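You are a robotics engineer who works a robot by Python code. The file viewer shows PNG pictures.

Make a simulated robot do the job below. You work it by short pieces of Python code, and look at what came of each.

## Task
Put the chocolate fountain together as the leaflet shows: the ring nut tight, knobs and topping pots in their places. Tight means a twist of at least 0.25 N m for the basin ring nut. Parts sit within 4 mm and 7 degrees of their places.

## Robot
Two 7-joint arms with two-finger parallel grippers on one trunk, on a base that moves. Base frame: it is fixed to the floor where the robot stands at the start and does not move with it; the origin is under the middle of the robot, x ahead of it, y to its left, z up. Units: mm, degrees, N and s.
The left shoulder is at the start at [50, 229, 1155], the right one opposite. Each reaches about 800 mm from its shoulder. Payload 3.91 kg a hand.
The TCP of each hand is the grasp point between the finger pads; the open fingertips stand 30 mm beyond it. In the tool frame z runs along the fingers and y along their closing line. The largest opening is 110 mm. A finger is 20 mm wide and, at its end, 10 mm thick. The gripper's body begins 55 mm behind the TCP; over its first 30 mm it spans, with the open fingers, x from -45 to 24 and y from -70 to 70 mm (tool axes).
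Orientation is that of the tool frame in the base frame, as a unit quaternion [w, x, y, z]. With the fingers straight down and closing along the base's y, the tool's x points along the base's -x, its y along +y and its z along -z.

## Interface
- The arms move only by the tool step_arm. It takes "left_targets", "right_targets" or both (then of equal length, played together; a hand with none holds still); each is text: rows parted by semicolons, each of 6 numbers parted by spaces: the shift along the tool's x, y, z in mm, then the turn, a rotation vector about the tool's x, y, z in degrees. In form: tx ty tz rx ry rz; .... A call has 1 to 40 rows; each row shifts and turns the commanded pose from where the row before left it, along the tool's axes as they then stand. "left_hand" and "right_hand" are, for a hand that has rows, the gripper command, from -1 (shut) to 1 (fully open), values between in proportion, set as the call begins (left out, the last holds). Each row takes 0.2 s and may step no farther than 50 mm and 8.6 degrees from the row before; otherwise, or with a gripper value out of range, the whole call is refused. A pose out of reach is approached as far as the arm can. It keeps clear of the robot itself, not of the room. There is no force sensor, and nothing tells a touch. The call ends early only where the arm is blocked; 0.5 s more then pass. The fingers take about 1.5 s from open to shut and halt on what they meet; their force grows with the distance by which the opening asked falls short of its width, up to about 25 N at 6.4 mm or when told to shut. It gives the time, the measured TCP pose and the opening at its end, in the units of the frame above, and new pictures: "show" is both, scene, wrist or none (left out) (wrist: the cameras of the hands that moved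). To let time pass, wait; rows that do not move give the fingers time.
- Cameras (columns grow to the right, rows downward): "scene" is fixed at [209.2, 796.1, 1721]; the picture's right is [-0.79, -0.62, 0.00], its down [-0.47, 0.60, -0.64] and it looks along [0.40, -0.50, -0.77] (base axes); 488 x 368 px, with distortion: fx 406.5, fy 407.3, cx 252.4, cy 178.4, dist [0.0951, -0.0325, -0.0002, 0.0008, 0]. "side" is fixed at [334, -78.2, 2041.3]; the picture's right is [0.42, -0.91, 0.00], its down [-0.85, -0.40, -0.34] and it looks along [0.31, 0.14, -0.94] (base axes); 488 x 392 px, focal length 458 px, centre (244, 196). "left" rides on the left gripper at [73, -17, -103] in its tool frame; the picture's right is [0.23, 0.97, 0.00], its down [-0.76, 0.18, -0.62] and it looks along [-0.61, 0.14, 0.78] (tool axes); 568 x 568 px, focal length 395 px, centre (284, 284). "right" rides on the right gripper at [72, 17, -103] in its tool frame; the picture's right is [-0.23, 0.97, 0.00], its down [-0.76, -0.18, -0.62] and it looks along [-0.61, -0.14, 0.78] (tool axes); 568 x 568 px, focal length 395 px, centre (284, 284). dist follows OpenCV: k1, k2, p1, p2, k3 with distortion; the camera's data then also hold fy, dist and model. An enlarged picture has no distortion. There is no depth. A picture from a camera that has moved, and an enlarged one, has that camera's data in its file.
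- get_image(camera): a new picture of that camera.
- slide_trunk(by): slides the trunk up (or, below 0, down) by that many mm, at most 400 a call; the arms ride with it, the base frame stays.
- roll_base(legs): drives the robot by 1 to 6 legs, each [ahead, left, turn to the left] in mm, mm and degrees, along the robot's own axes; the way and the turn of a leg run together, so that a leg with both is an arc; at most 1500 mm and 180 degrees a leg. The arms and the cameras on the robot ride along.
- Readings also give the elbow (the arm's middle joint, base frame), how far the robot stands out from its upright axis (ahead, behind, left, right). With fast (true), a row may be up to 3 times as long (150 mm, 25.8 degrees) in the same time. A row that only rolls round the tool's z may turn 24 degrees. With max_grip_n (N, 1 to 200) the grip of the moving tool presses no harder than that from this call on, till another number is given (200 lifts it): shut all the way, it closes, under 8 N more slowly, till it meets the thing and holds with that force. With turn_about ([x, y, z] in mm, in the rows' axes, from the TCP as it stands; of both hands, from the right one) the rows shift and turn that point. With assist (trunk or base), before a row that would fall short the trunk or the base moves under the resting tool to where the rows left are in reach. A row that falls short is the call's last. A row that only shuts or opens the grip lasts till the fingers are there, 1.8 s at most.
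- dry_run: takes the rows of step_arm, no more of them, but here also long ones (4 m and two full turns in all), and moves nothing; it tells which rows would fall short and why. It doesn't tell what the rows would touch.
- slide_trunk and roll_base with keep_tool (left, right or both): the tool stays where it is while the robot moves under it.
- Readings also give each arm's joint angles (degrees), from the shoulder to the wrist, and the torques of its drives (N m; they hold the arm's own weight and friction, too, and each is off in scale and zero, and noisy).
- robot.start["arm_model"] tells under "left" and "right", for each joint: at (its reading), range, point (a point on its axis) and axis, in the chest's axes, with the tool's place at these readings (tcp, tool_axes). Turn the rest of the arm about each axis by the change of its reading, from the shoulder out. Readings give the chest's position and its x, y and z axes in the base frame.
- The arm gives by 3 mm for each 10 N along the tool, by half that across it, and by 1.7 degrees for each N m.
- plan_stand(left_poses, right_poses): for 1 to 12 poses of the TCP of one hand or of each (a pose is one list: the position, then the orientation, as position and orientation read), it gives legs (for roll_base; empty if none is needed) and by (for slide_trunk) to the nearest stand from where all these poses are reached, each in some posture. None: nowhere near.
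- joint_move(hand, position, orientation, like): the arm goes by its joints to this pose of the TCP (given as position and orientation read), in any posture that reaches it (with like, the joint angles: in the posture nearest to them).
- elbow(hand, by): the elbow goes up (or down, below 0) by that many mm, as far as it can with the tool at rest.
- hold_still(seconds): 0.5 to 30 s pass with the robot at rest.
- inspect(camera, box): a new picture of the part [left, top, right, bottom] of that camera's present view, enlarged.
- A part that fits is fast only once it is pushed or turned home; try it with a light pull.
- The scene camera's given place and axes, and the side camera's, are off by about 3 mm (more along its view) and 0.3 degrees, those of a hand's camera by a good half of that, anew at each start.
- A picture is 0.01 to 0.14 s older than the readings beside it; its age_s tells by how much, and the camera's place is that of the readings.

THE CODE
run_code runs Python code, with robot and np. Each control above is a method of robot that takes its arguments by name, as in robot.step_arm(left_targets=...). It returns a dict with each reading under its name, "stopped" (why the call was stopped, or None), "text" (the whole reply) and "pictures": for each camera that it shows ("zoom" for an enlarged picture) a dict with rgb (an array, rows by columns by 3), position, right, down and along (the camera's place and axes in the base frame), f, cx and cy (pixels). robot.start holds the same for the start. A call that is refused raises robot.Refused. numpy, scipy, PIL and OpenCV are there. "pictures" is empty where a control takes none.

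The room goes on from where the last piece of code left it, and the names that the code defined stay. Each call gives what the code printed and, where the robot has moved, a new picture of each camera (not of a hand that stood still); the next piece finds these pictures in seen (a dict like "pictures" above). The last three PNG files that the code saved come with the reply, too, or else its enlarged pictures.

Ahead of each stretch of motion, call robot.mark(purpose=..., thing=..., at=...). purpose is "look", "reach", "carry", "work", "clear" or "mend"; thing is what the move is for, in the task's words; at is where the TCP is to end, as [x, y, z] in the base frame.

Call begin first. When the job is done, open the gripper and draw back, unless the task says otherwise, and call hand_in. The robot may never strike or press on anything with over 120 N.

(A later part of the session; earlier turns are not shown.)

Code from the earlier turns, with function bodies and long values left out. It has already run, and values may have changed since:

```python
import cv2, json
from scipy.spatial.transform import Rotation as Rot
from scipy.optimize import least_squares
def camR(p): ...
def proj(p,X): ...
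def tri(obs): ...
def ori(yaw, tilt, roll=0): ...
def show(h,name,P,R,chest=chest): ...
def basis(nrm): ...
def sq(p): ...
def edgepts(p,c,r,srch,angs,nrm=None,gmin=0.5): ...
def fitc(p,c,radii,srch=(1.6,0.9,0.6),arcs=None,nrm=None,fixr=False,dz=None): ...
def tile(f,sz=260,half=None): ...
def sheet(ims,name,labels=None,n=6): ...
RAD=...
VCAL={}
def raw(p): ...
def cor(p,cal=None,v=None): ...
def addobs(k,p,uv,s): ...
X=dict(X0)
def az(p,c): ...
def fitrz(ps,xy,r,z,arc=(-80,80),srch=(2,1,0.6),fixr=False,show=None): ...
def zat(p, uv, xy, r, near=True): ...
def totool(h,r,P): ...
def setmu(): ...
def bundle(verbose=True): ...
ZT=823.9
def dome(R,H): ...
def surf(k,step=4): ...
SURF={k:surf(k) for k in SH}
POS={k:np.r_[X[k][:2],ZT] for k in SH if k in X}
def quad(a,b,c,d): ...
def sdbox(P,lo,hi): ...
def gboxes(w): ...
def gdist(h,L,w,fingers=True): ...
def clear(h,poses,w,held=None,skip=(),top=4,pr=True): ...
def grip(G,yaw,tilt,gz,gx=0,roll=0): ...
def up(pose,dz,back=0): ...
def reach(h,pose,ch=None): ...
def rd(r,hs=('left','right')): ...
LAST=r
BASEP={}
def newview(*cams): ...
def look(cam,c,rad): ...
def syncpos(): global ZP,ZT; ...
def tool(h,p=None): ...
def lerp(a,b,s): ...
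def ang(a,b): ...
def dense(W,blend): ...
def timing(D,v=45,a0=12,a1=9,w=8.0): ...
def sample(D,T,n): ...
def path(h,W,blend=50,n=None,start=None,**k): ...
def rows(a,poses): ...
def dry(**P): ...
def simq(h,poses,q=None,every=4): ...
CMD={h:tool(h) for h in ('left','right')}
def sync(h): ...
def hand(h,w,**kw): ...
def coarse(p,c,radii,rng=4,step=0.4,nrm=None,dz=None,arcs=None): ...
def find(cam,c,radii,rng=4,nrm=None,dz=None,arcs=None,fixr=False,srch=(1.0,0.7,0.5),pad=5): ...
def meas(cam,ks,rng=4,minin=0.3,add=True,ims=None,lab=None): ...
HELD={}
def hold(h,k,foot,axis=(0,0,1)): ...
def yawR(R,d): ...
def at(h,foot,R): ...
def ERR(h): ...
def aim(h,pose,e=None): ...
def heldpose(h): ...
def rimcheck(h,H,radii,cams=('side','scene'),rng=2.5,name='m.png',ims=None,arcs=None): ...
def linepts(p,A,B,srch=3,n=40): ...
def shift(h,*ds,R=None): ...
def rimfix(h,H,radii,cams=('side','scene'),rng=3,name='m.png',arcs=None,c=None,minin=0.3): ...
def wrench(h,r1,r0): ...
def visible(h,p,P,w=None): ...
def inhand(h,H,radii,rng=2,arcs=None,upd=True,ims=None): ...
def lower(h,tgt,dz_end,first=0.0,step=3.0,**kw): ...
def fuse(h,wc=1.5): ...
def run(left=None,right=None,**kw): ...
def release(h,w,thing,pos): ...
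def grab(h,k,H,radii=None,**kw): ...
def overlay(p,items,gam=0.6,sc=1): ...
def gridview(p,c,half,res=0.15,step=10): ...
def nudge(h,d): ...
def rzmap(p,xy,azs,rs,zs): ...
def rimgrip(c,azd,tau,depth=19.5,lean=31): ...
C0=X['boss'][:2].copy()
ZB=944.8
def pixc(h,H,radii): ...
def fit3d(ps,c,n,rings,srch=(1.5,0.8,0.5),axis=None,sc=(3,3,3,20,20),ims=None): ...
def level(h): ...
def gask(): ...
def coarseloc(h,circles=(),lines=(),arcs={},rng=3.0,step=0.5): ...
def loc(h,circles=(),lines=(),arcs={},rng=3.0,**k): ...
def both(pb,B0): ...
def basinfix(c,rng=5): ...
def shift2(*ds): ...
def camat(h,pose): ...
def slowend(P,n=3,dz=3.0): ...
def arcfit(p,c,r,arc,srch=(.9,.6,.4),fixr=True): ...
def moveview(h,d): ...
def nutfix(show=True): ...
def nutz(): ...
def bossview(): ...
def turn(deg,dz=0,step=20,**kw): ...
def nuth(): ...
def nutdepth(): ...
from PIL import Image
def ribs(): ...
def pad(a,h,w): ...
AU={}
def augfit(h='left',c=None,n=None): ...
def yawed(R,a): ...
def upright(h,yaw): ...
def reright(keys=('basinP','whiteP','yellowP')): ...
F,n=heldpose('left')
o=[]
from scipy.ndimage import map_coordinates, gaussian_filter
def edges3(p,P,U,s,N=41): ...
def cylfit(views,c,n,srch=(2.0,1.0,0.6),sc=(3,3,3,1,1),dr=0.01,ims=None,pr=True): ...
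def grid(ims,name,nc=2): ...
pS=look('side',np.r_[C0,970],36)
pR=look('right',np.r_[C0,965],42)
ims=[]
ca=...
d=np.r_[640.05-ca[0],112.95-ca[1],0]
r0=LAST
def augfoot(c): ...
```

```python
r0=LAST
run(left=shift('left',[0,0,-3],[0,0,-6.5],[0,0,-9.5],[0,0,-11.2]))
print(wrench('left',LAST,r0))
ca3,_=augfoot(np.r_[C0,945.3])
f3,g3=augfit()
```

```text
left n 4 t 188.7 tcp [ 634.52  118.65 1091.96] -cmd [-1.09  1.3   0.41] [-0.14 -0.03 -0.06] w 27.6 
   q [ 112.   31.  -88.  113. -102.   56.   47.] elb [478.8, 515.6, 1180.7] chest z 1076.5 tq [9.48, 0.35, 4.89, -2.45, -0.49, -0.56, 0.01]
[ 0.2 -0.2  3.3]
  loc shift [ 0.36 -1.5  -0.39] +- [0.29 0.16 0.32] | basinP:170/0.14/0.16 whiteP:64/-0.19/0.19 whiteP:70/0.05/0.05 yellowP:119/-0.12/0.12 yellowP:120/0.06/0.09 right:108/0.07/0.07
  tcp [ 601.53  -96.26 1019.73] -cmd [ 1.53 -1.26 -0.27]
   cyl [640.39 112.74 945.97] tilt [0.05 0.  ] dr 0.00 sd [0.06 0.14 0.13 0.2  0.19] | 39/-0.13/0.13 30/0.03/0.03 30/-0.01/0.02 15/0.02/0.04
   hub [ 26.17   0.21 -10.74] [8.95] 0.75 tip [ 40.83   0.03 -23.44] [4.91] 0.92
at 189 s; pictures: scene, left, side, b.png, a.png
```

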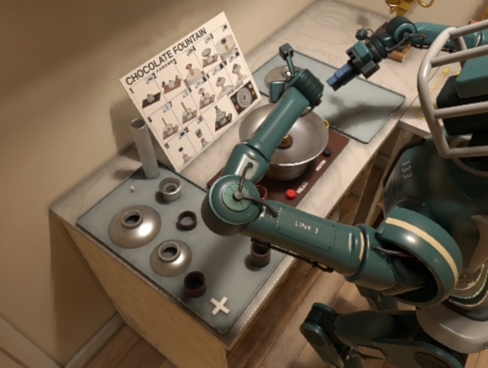

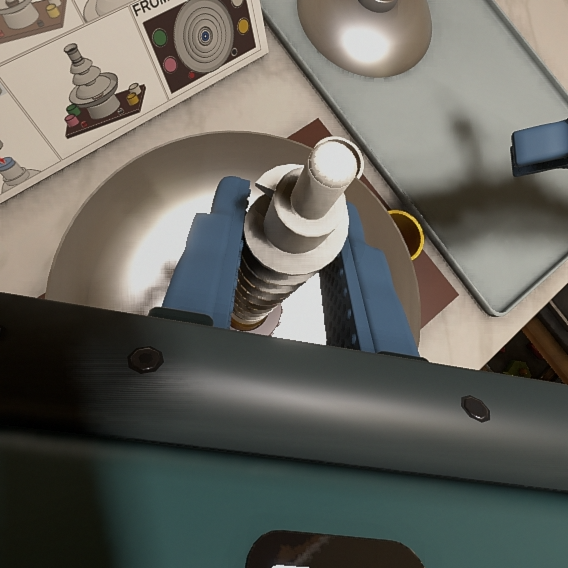

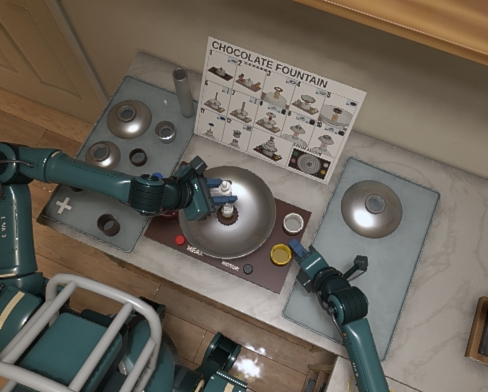

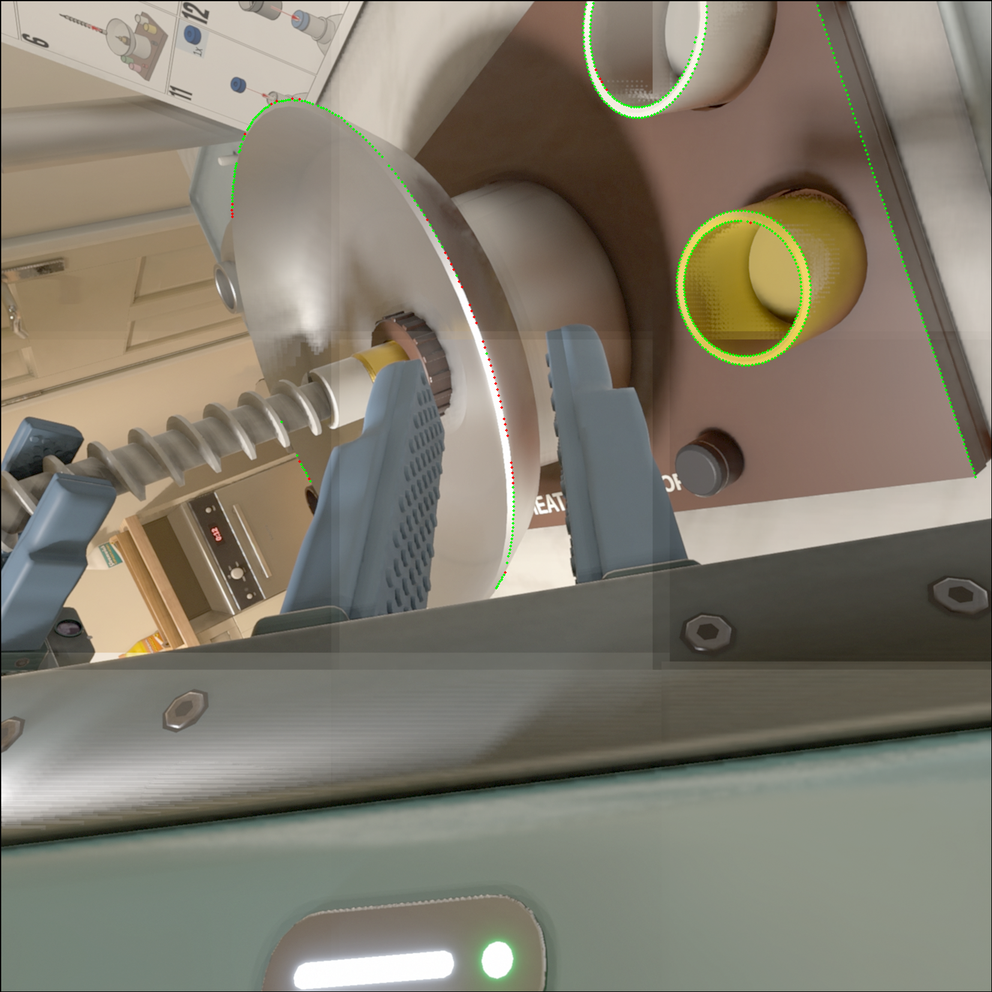

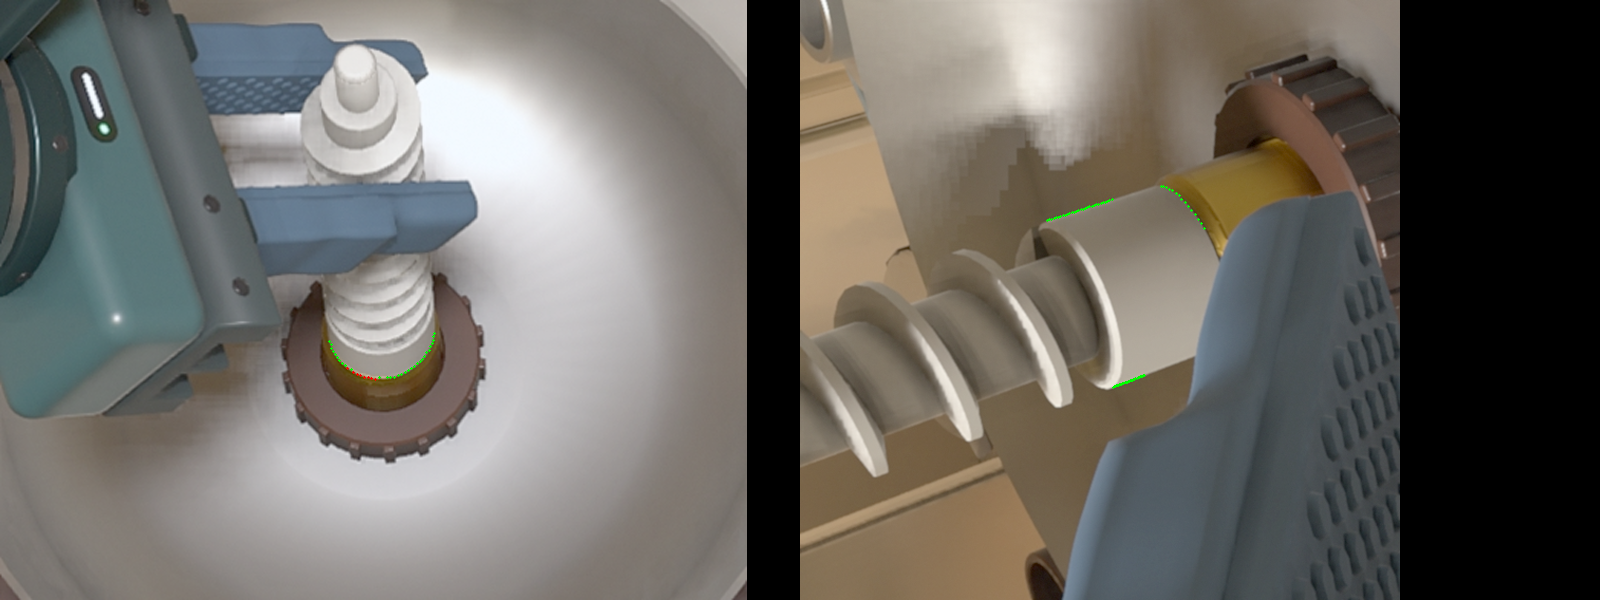

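```python
newview('side','scene'); ims=[]; ob=[]
for cam in ('side','scene'):
    f=find(cam,X['tube'],RAD['tube'],2); ims.append(tile(f,400)); print(cam,f['c'],f['r'],f['inl']); ob.append((f['p'],f['uv']))
print(tri(ob),RAD['tube']); sheet(ims,'m.png')
ims=[]; V=[(look(cam,np.r_[X['tube'][:2],920],110),[('sil',20,60,190),('ring',20,0,(-70,70))]) for cam in ('side','scene')]
ct,nt=cylfit(V,POS['tube'],[0,0,1],dr=0.5,sc=(3,3,3,.3,.3),ims=ims); grid(ims,'a.png')
POS['auger']=np.r_[C0,945.4]; SURF['auger']=SURF['auger']
GT=np.r_[X['tube'][:2],ZT+168]
for yaw in (-10,0,10,20):
    g=grip(GT,yaw,50,10); print(yaw,reach('left',g),end=' '); clear('left',[g,up(g,40)],56,skip=('tube',),top=3)
for yaw in (-25,-45):
    print([reach('left',grip(np.r_[C0,z+168],yaw,50,10)) for z in (923,1150)])
```

```text
side [ 906.51  376.82 1018.92] [16.73 19.86] 0.8166666666666667
scene [ 906.8   376.79 1018.92] [16.58 19.94] 0.7583333333333333
(array([ 906.58,  376.84, 1019.  ]), array([0.11, 0.11])) [17, 19.5]
   cyl [906.37 376.97 823.36] tilt [ 0.14 -0.08] dr -0.00 sd [0.18 0.11 0.24 0.05 0.08] | 29/-0.09/0.12 29/-0.04/0.11 35/0.06/0.13 28/0.11/0.20 29/0.13/0.14 27/-0.08/0.14
-10 535.0   clear left leaflet 17.9 tip+@0; tube 24.2 mount-@0; crown 133.5 motor@0
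0 532.0   clear left leaflet 14.6 tip+@0; tube 24.2 mount+@0; crown 130.9 tip-@0
10 535.0   clear left leaflet 14.6 tip+@0; tube 24.2 mount+@0; crown 127.9 tip-@0
20 543.0   clear left leaflet 15.6 tip+@0; tube 24.2 mount+@0; crown 124.4 tip-@0
[np.float64(369.0), np.float64(503.0)]
[np.float64(373.0), np.float64(506.0)]
at 189 s; pictures: m.png, a.png
```

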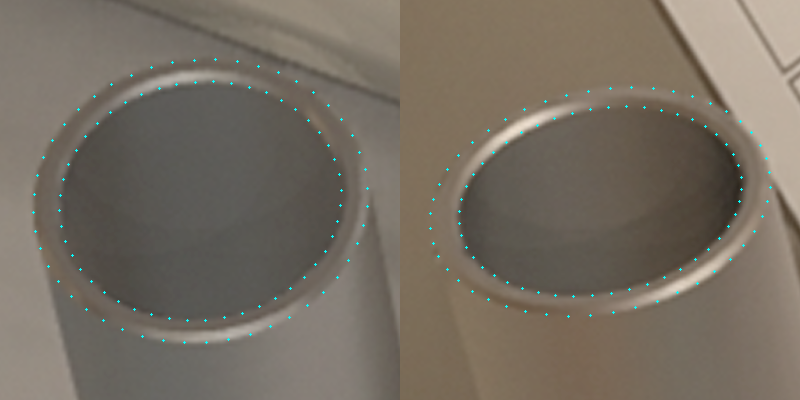

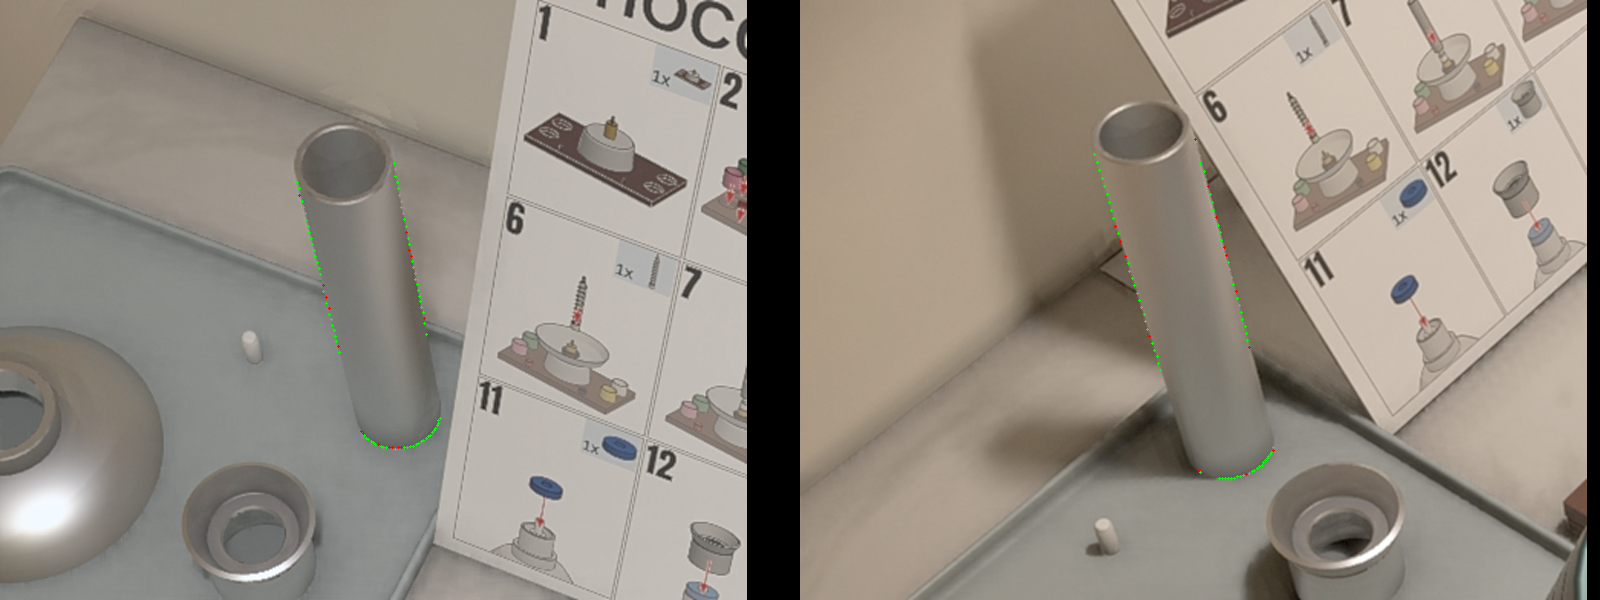

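```python
X['tube']=np.r_[906.55,376.85,1019.0]; POS['tube']=np.r_[906.5,376.9,ZT]; RAD['tube']=[16.65,19.9]
GT=np.r_[X['tube'][:2],ZT+168]; gT=grip(GT,-10,50,10)
def hz(yaw): return np.r_[np.cos(np.radians(yaw)),np.sin(np.radians(yaw)),0]
P0,R0=CMD['left']
W=[(P0-62*hz(-45)+[0,0,3],R0),(np.r_[700,345,1060.],ori(-22,50)),(gT[0]-75*hz(-10)+[0,0,12],gT[1]),gT]
P=path('left',W,blend=[28,70,40],a0=12,a1=6)
print(len(P)); clear('left',P,56,top=5); dry(left=P); q=simq('left',P); print([np.round(p[0]) for p in P])
```

```text
16
  clear left tube 8.0 tip-@13; auger 12.4 tip-@0; leaflet 17.7 tip+@15; basin 94.4 tip+@5; housing 102.8 tip-@0
every row is in reach
    0 [ 113.   32.  -88.  115. -102.   57.   48.] elb [ 476.  521. 1182.] 
    4 [ 112.   51.  -89.  123. -102.   59.   46.] elb [ 417.  604. 1156.] 
    8 [ 106.   56.  -95.  106. -110.   55.   41.] elb [ 405.  621. 1127.] 
    12 [  99.   41.  -96.   77. -109.   47.   35.] elb [ 467.  564. 1115.] 
    15 [  98.   35.  -96.   66. -106.   45.   29.] elb [ 486.  537. 1110.] 
[array([ 629.,  124., 1092.]), array([ 615.,  138., 1093.]), array([ 600.,  166., 1093.]), array([ 617.,  204., 1087.]), array([ 639.,  241., 1080.]), array([ 661.,  279., 1072.]), array([ 685.,  314., 1064.]), array([ 716.,  344., 1053.]), array([ 752.,  364., 1039.]), array([ 787.,  377., 1025.]), array([ 818.,  385., 1014.]), array([ 845.,  386., 1007.]), array([ 867.,  384., 1003.]), array([ 883.,  381., 1000.]), array([894., 379., 999.]), array([899., 378., 998.])]
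at 189 s; pictures: scene, side
```

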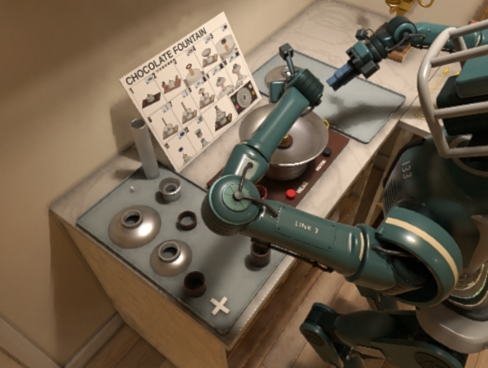

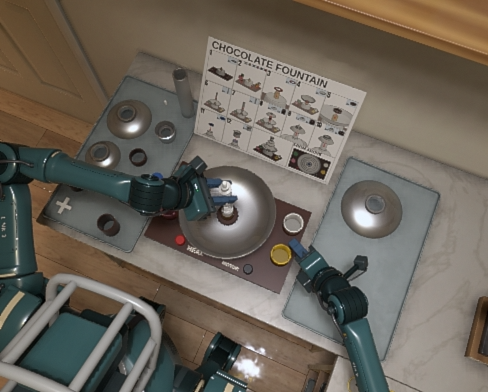

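```python
robot.mark(purpose='clear',thing='auger',at=W[0][0].round(0).tolist())
hand('left',57,quiet=True); HELD.pop('left')
robot.mark(purpose='reach',thing='steel tube',at=gT[0].round(0).tolist())
run(left=P)
newview('side','scene'); ims=[]
f=find('left',X['tube'],RAD['tube'],3); print(f['c']-X['tube'],f['r'],f['inl']); ims.append(tile(f,400))
T=tool('left'); print('top in tool',(f['c']-T[0])@T[1],'wanted',(X['tube']-gT[0])@gT[1])
for nm,z,r in (('tip',1139.2,[4.3]),('hub',1119.3,[9.0])):
    ob=[]
    for cam in ('side','scene'):
        f=find(cam,np.r_[C0,z],r,4,pad=8); ims.append(tile(f,400)); print(nm,cam,f['c'],f['r'],'%.2f'%f['inl']); ob.append((f['p'],f['uv']))
    AU[nm]=tri(ob); print(AU[nm])
sheet(ims,'m.png')
```

```text
left n 16 t 193.2 tcp [898.32 379.28 997.37] -cmd [-0.68  1.1  -0.36] [-0.17  0.03 -0.14] w 56.5 
   q [  97.   35.  -96.   65. -105.   45.   29.] elb [483.0, 537.6, 1110.0] chest z 1080.2 tq [14.9, -0.13, 5.42, -1.01, -0.4, -0.76, 0.01]
[0.22 0.81 0.  ] [16.71 19.95] 0.75
top in tool [22.09  0.18 -7.32] wanted [21.21  0.   -7.8 ]
tip side [ 640.37  112.52 1139.2 ] [4.16] 1.00
tip scene [ 641.21  111.62 1139.2 ] [4.62] 0.72
(array([ 640.41,  112.46, 1139.88]), array([0.26, 0.26]))
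hub side [ 636.13  110.53 1119.3 ] [8.79] 0.61
hub scene [ 640.99  111.77 1119.3 ] [9.12] 0.78
(array([ 638.7 ,  111.43, 1118.72]), array([2.35, 2.35]))
at 193 s; pictures: scene, left, side, m.png
```

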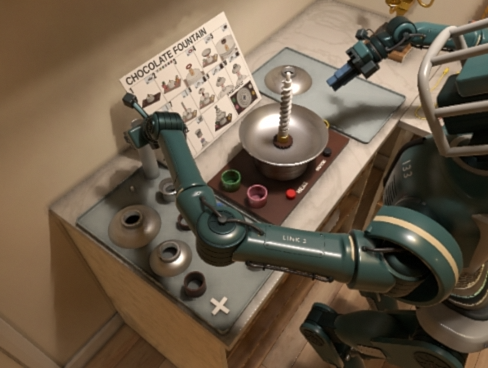

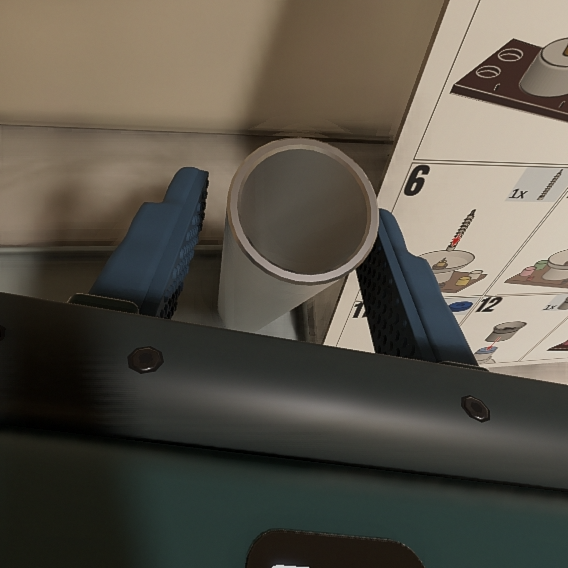

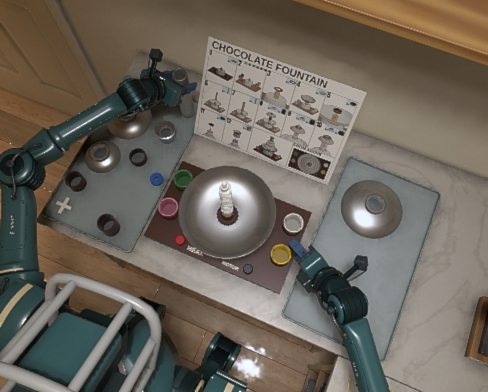

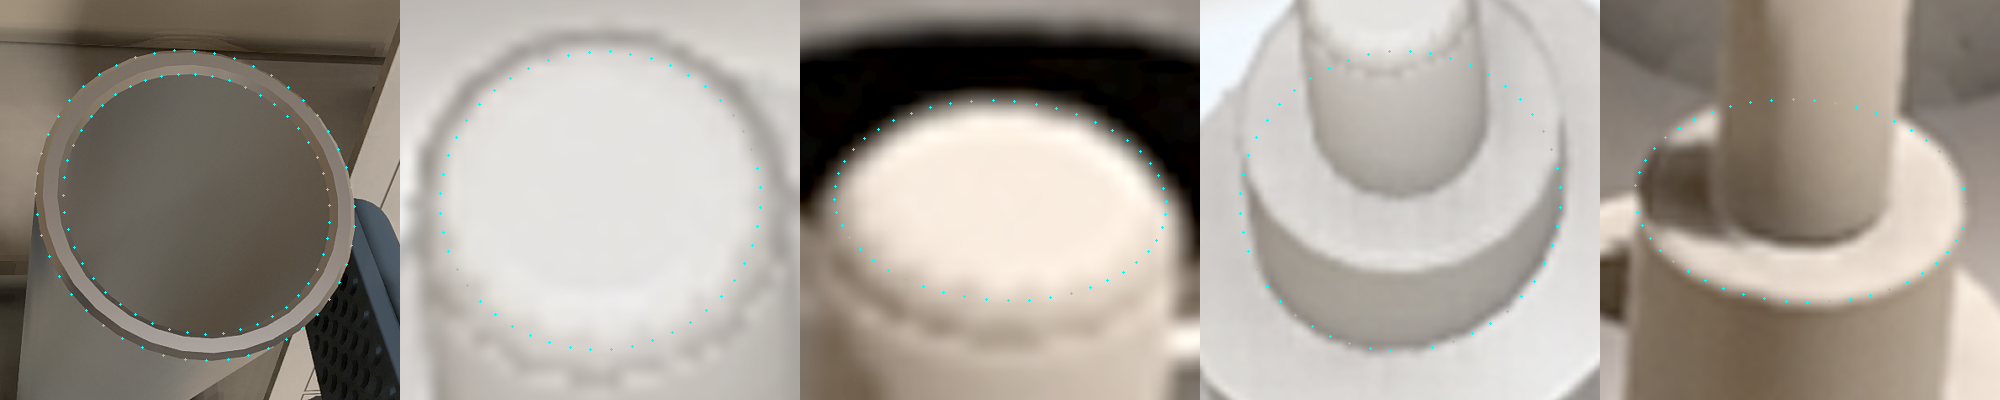

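```python
X['augtipP']=AU['tip'][0].copy()
f=grab('left','tube',195.7); TUBE0=(f['c']-tool('left')[0])@tool('left')[1]; print(TUBE0)
Rh=upright('left',-35); Rg=CMD['left'][1]
CA=X['augtipP'][:2]
W=[up(CMD['left'],70),at('left',[770,310,1110],yawed(Rg,-12)),at('left',np.r_[CA,1185],Rh),at('left',np.r_[CA,1128],Rh)]
P=path('left',W,blend=[40,110,45],v=42,a0=9,a1=7)
P=P+[at('left',np.r_[CA,z],Rh) for z in (1125.5,1124)]
print(len(P)); clear('left',P,38,held=HELD['left'],top=6); dry(left=P); q=simq('left',P)
print([np.round(p[0]+p[1]@HELD['left'][1]) for p in P])
print('under the cabinet by',min(2041-1.158*((p[0]+p[1]@[100,-17,-103])[0]-334)-(p[0]+p[1]@[100,-17,-103])[2] for p in P))
```

```text
grip w 39.0 d [0.15 0.8  0.  ] r [16.73 19.95] inl 0.75
held ('tube', array([-127.88,   -0.39,  118.36]), array([ 0.77,  0.  , -0.64]))
[22.1   0.2  -7.35]
21
  clear left auger -14.4 held@20; leaflet 24.3 tip+@0; crown 49.6 held@2; tierM 91.1 held@0; plate 147.1 held@0; tray 155.2 @0
every row is in reach
    0 [  98.   35.  -96.   65. -105.   46.   28.] elb [ 486.  535. 1116.] 
    4 [108.  35. -92.  68. -98.  57.  24.] elb [ 473.  539. 1163.] 
    8 [122.  35. -85.  74. -88.  72.  22.] elb [ 447.  537. 1221.] 
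    12 [130.  25. -78.  73. -79.  79.  22.] elb [ 442.  488. 1268.] 
    16 [130.  19. -75.  78. -76.  76.  25.] elb [ 448.  458. 1277.] 
    20 [128.  21. -76.  83. -77.  74.  28.] elb [ 452.  468. 1268.] 
[array([907., 377., 831.]), array([907., 377., 848.]), array([906., 376., 874.]), array([897., 372., 907.]), array([877., 362., 942.]), array([855., 352., 976.]), array([ 833.,  341., 1010.]), array([ 811.,  329., 1044.]), array([ 788.,  312., 1075.]), array([ 765.,  289., 1101.]), array([ 741.,  262., 1123.]), array([ 718.,  230., 1140.]), array([ 696.,  196., 1153.]), array([ 674.,  164., 1165.]), array([ 656.,  136., 1174.]), array([ 643.,  116., 1165.]), array([ 640.,  112., 1147.]), array([ 640.,  112., 1134.]), array([ 640.,  112., 1128.]), array([ 640.,  112., 1126.]), array([ 640.,  112., 1124.])]
under the cabinet by 140.64593024988176
at 194 s; pictures: scene, left, side, 1251_zoom.png
```

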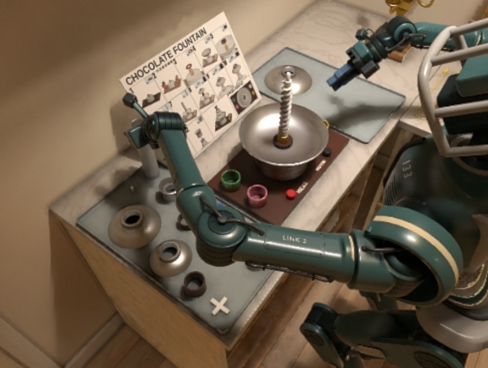

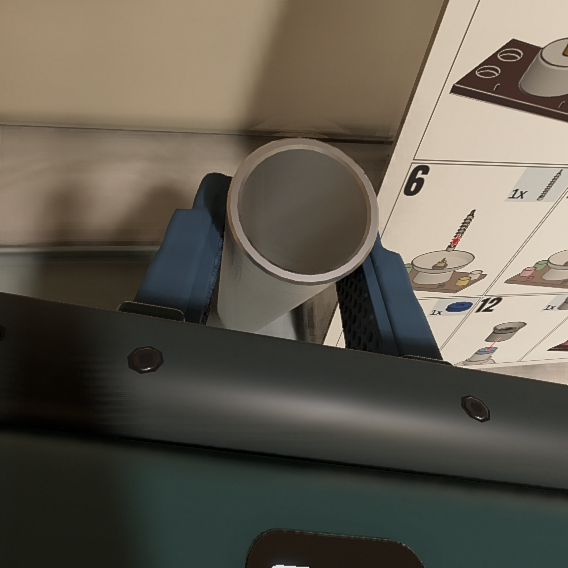

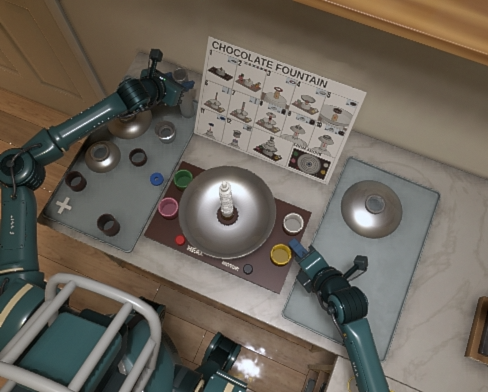

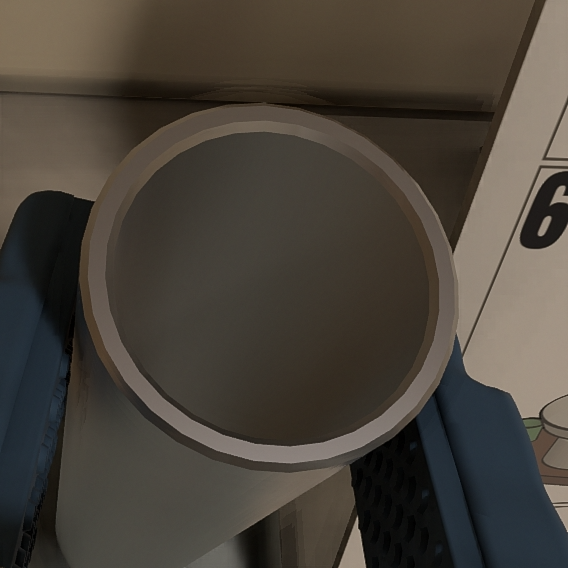

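```python
robot.mark(purpose='carry',thing='steel tube',at=at('left',np.r_[C0,923],Rh)[0].round(0).tolist())
r0=LAST
run(left=P)
newview('side','scene')
f=inhand('left',195.7,RAD['tube']); F,n=heldpose('left'); print('foot by hand pose',F,np.degrees(n[:2]))
o=[]
for cam in ('side','scene','left'):
    p=look(cam,np.r_[C0,1170],90 if cam!='left' else 40)
    im=overlay(p,[(F,20),(F+195.7*n,20),(np.r_[CA,1100],15)],sc=640/p['rgb'].shape[0]); o.append(pad(im,640,860))
grid(o,'a.png')
```

```text
left n 21 t 198.4 tcp [ 633.93  118.16 1296.66] -cmd [-0.52 -0.45 -1.38] [ 0.2   0.   -0.15] w 39.0 
   q [128.  21. -76.  83. -77.  74.  28.] elb [451.0, 466.6, 1265.1] chest z 1077.3 tq [10.62, 1.58, 5.02, -3.76, -0.61, -0.99, -0.02]
   in hand moved [-0.08  0.2   0.  ] r [16.9  19.72] inl 0.78
foot by hand pose [ 639.86  112.62 1122.6 ] [ 0.  -0.2]
at 198 s; pictures: scene, left, side, a.png
```

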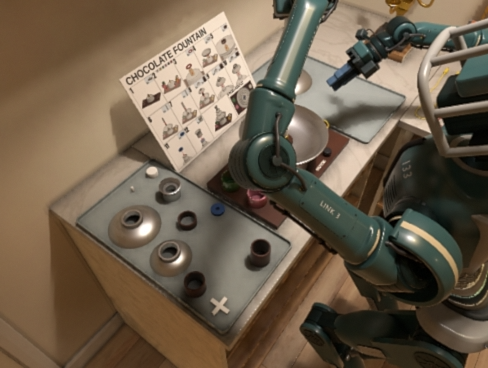

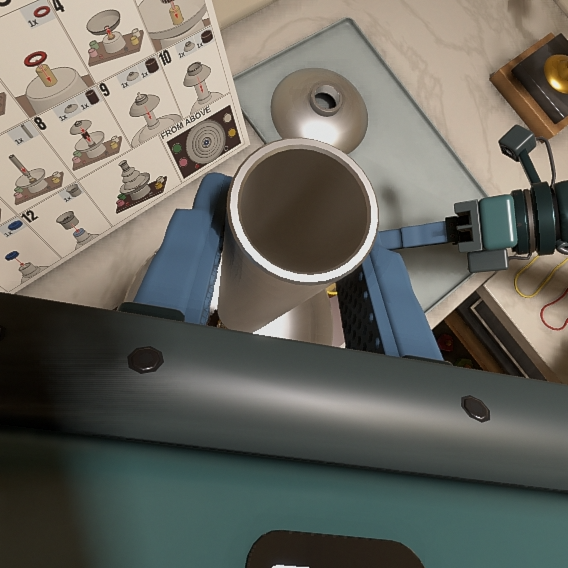

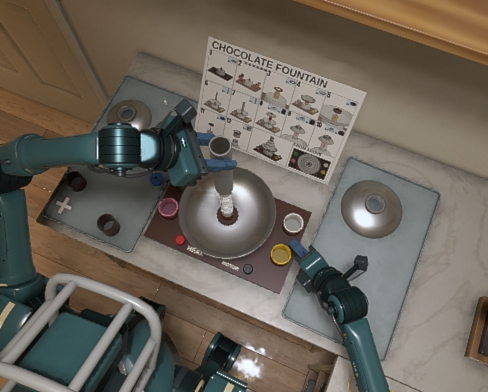

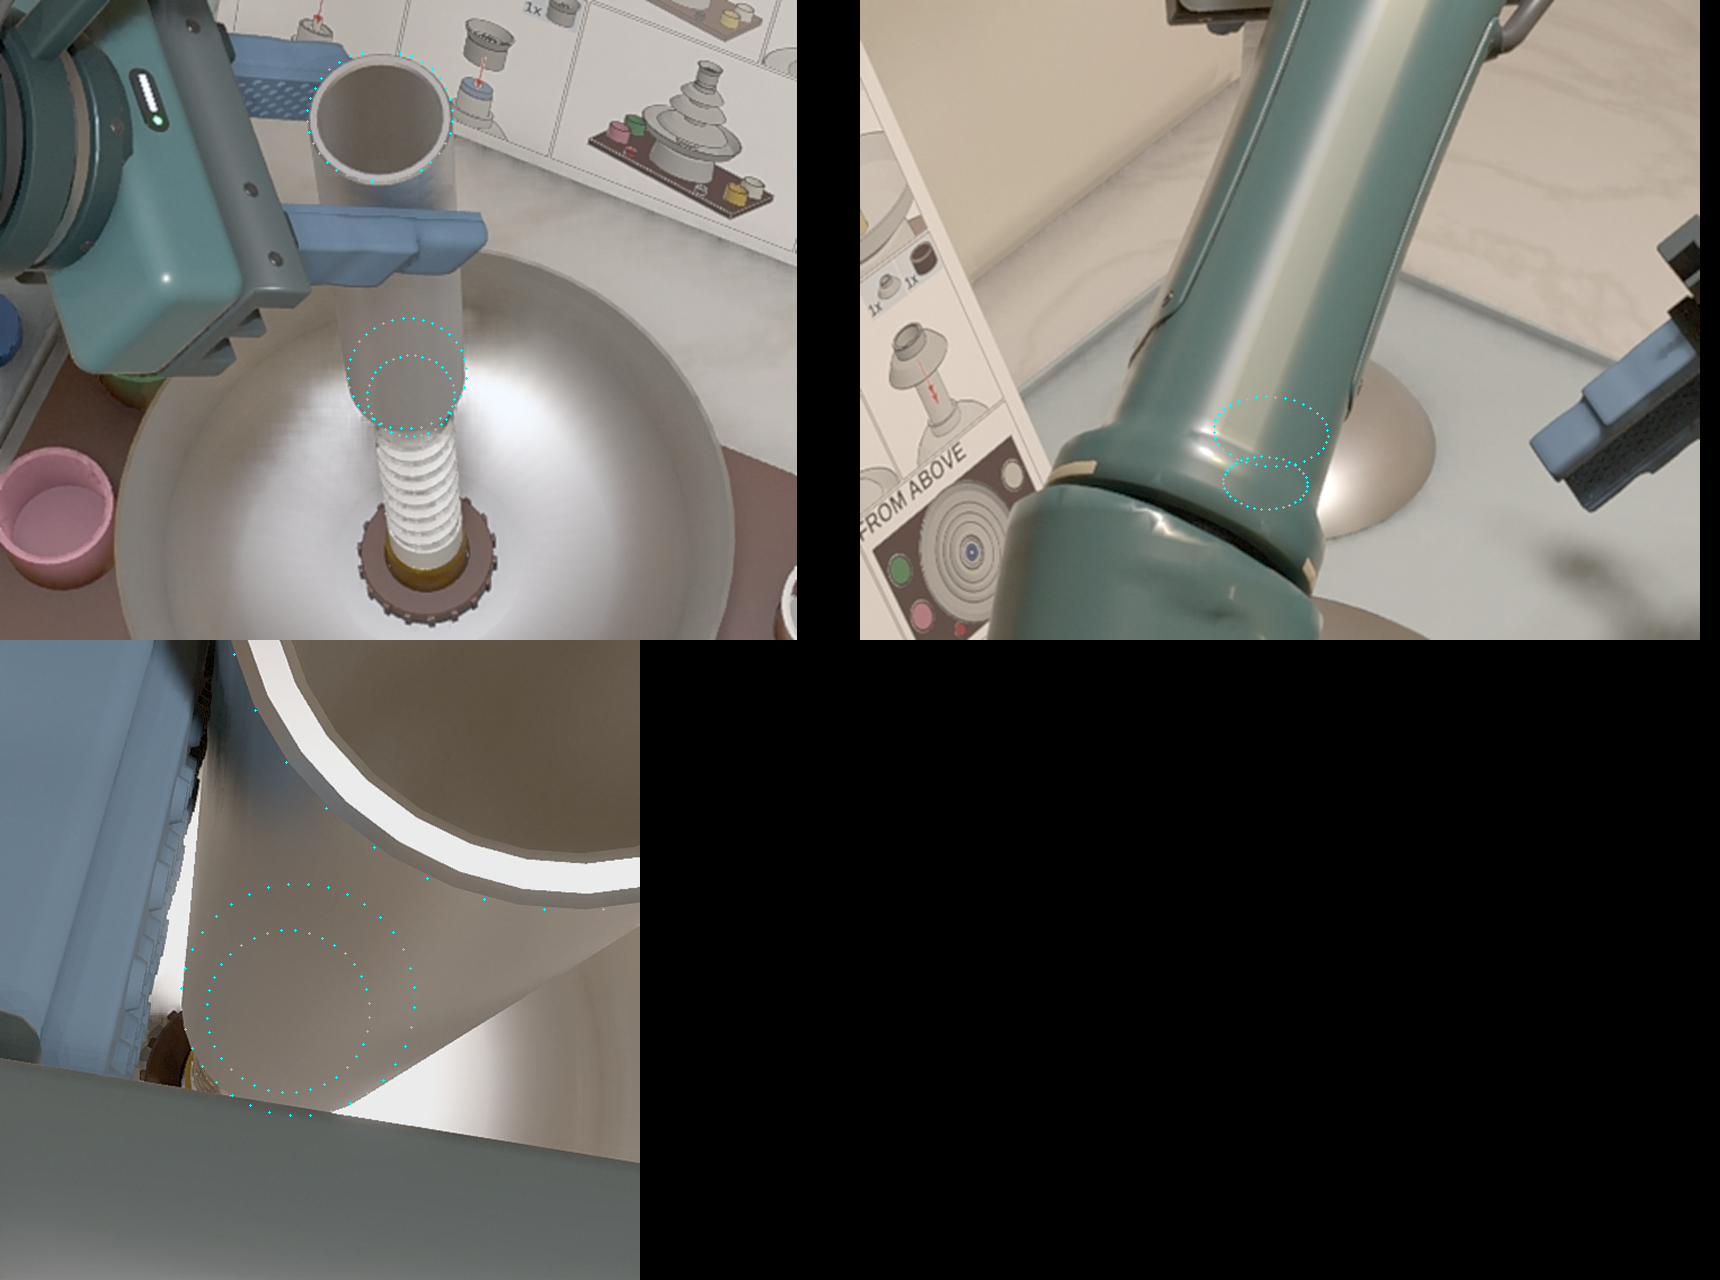

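```python
def tubefit(F,n,extra=(),top=True,zs=0.7):
    ims=[]; p1=look('side',F+[0,0,25],30); p2=look('side',F+195.7*n,30)
    V=[(p1,[('ring',20,0,(-85,85)),('sil',20,3,50)]),(p2,[('ring',16.65,195.2,(100,260)),('ring',20,195.2,(100,260)),('ring',17.4,195.7,(-80,80))])]+list(extra)
    o=cylfit(V,F,n,sc=(3,3,zs,1,1),srch=(1.5,.8,.5),ims=ims); grid(ims,'a.png'); return o
ct,nt=tubefit(F,n)
print('top',ct+195.7*nt,'hand says',F+195.7*n, 'reading', LAST['left_position']-tool('left')[0])
```

```text
cyl [ 638.74  112.55 1122.16] tilt [ 0.22 -0.23] dr -0.00 sd [0.22 0.15 0.64 0.04 0.05] | 42/0.03/0.11 30/-0.06/0.08 30/-0.04/0.08 26/0.06/0.06 32/0.03/0.05 40/0.09/0.09
top [ 639.49  111.77 1317.86] hand says [ 639.87  111.92 1318.3 ] reading [ 0.07 -0.86  0.24]
at 198 s; pictures: a.png
```

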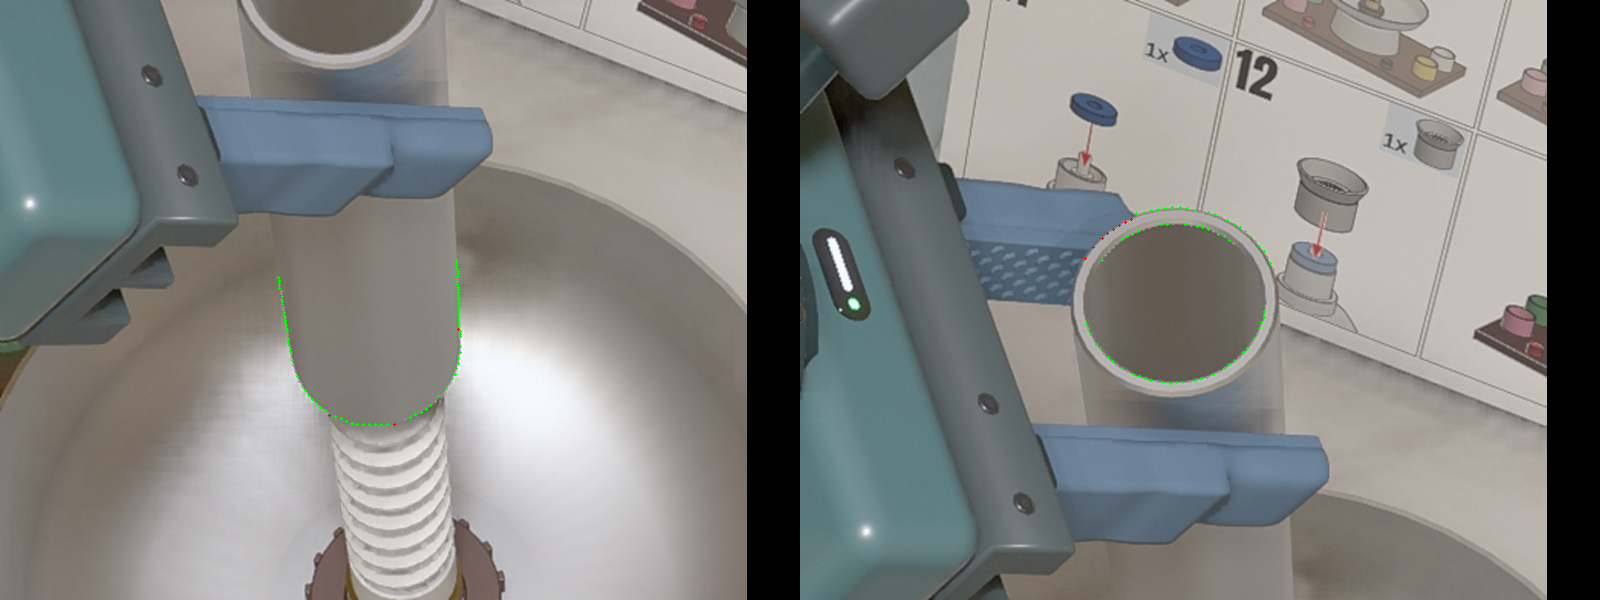

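```python
def straighten(h,c,n,tgt):
    """commanded pose that puts the measured point c (axis n) of the held part upright at tgt"""
    v=np.cross(n,[0,0,1]); Q=Rot.from_rotvec(v).as_matrix(); P,R=CMD[h]
    return np.array(tgt,float)+Q@(P-c),Q@R
g=straighten('left',ct,nt,np.r_[640.3,112.65,ct[2]]); r0=LAST
run(left=[up(g,-z) for z in (1,4,9,15,21,27,32,35)]); print(wrench('left',LAST,r0))
newview('side','scene'); f=inhand('left',195.7,RAD['tube']); F,n=heldpose('left'); print('foot by hand pose',F,np.degrees(n[:2]))
ct,nt=tubefit(F,n)
```

```text
left n 8 t 200.3 tcp [ 634.49  119.73 1262.76] -cmd [-0.84  0.32 -0.24] [-0.05  0.01 -0.17] w 39.0 
   q [126.  24. -77.  90. -80.  70.  31.] elb [458.9, 480.4, 1250.4] chest z 1077.3 tq [10.76, 0.93, 5.25, -4.28, -0.67, -0.97, -0.08]
[-0.24  0.01 -0.35]
   in hand moved [-0.03  0.21 -0.  ] r [16.9  19.77] inl 0.83
foot by hand pose [ 641.06  112.72 1088.78] [-0.21  0.28]
   cyl [ 640.31  113.46 1088.38] tilt [-0.03  0.18] dr -0.00 sd [0.23 0.15 0.64 0.04 0.05] | 39/-0.00/0.11 30/-0.09/0.10 30/-0.07/0.08 23/0.07/0.07 31/0.08/0.19 40/0.06/0.08
at 200 s; pictures: scene, left, side, a.png
```

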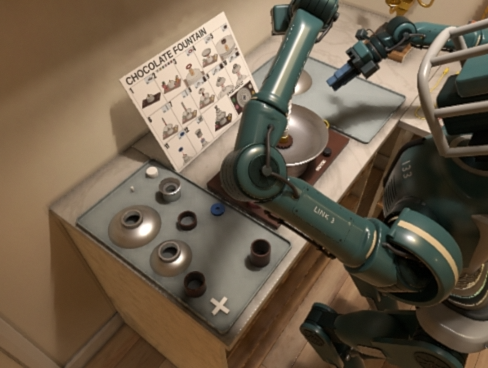

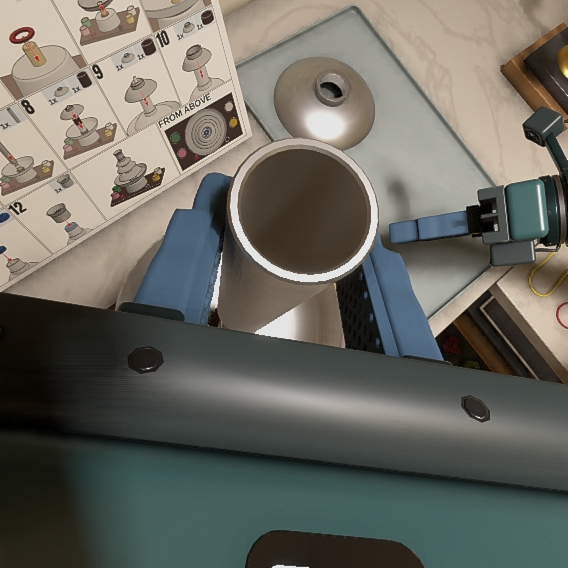

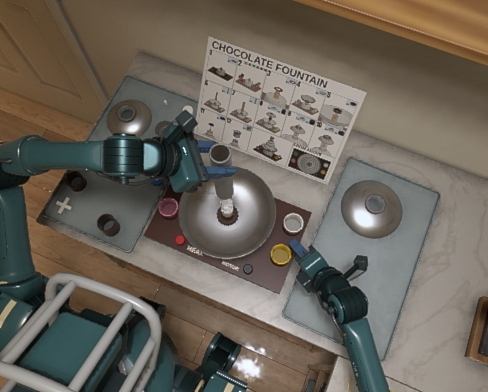

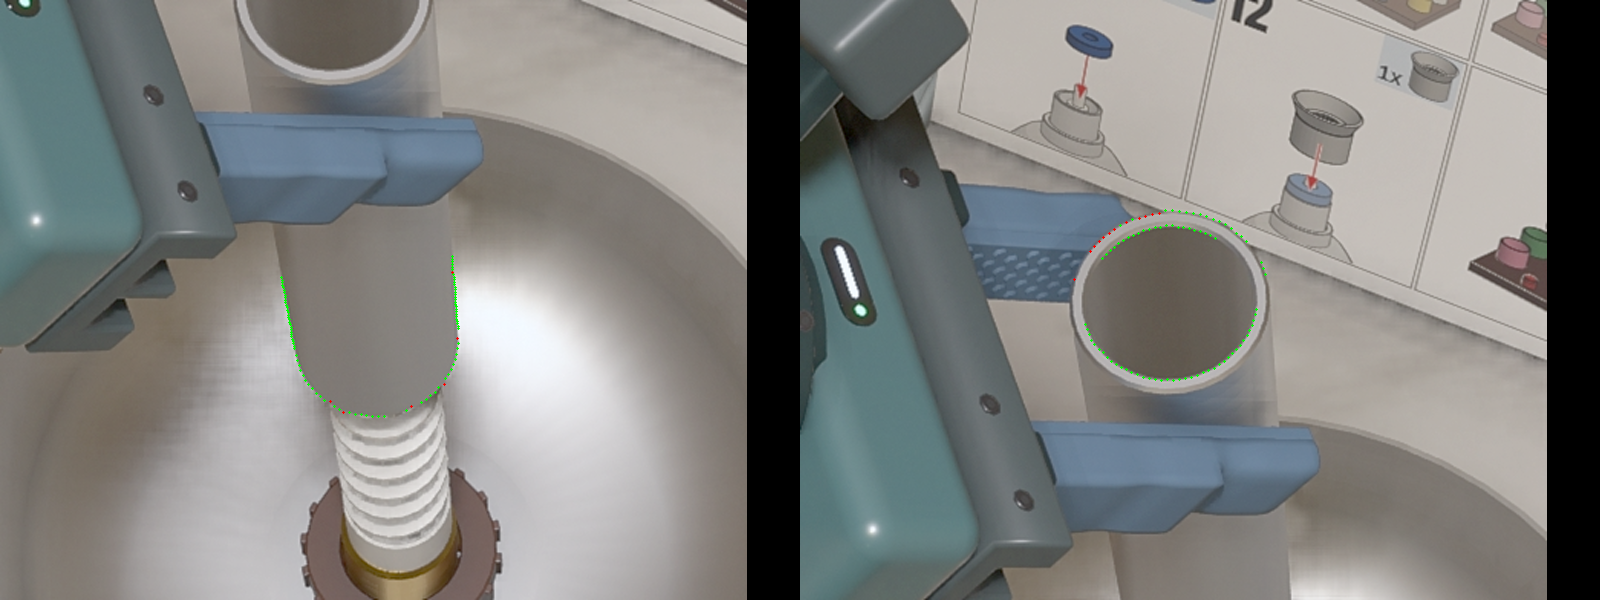

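```python
g=straighten('left',ct,nt*0.5+[0,0,0.5],np.r_[640.25,112.85,ct[2]]); r0=LAST
D=ct[2]-950
P=path('left',[up(g,-15),up(g,-D+2)],blend=5,v=20,a0=6,a1=4)+[up(g,-D)]
print(len(P))
run(left=P); print(wrench('left',LAST,r0))
newview('side','scene'); reright(); f=inhand('left',195.7,RAD['tube']); F,n=heldpose('left'); print('foot by hand pose',F,np.degrees(n[:2]))
pR=look('right',F+[0,0,40],70)
ct,nt=tubefit(F,n,extra=[(pR,[('sil',20,25,100),('ring',20,0,(20,85))])],zs=3)
```

```text
12
left n 12 t 203.1 tcp [ 633.8   118.65 1124.92] -cmd [-1.54  0.12  0.29] [-0.03 -0.08 -0.17] w 39.0 
   q [116.  30. -86. 110. -96.  58.  44.] elb [472.3, 514.1, 1199.8] chest z 1078.1 tq [11.05, 0.79, 5.95, -3.72, -0.8, -0.84, -0.07]
[ 1.24 -1.43 -1.18]
  loc shift [ 0.35 -1.5  -0.3 ] +- [0.29 0.18 0.32] | basinP:170/0.15/0.16 whiteP:66/-0.19/0.19 whiteP:70/0.06/0.06 yellowP:120/-0.12/0.12 yellowP:120/0.09/0.09 right:108/0.06/0.06
  tcp [ 601.68  -96.16 1019.62] -cmd [ 1.68 -1.16 -0.38]
   in hand moved [ 0.22 -0.43  0.  ] r [17.58 19.36] inl 0.95
foot by hand pose [640.6  111.96 950.93] [-0.28  0.17]
   cyl [639.85 111.99 951.01] tilt [-0.01  0.19] dr -0.00 sd [0.07 0.08 0.12 0.03 0.03] | 43/0.07/0.10 27/-0.02/0.15 28/-0.04/0.05 27/-0.06/0.06 25/0.18/0.18 40/0.03/0.06 30/-0.13/0.15 9/0.03/0.05 16/-0.05/0.08
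at 203 s; pictures: scene, left, side, b.png, a.png
```

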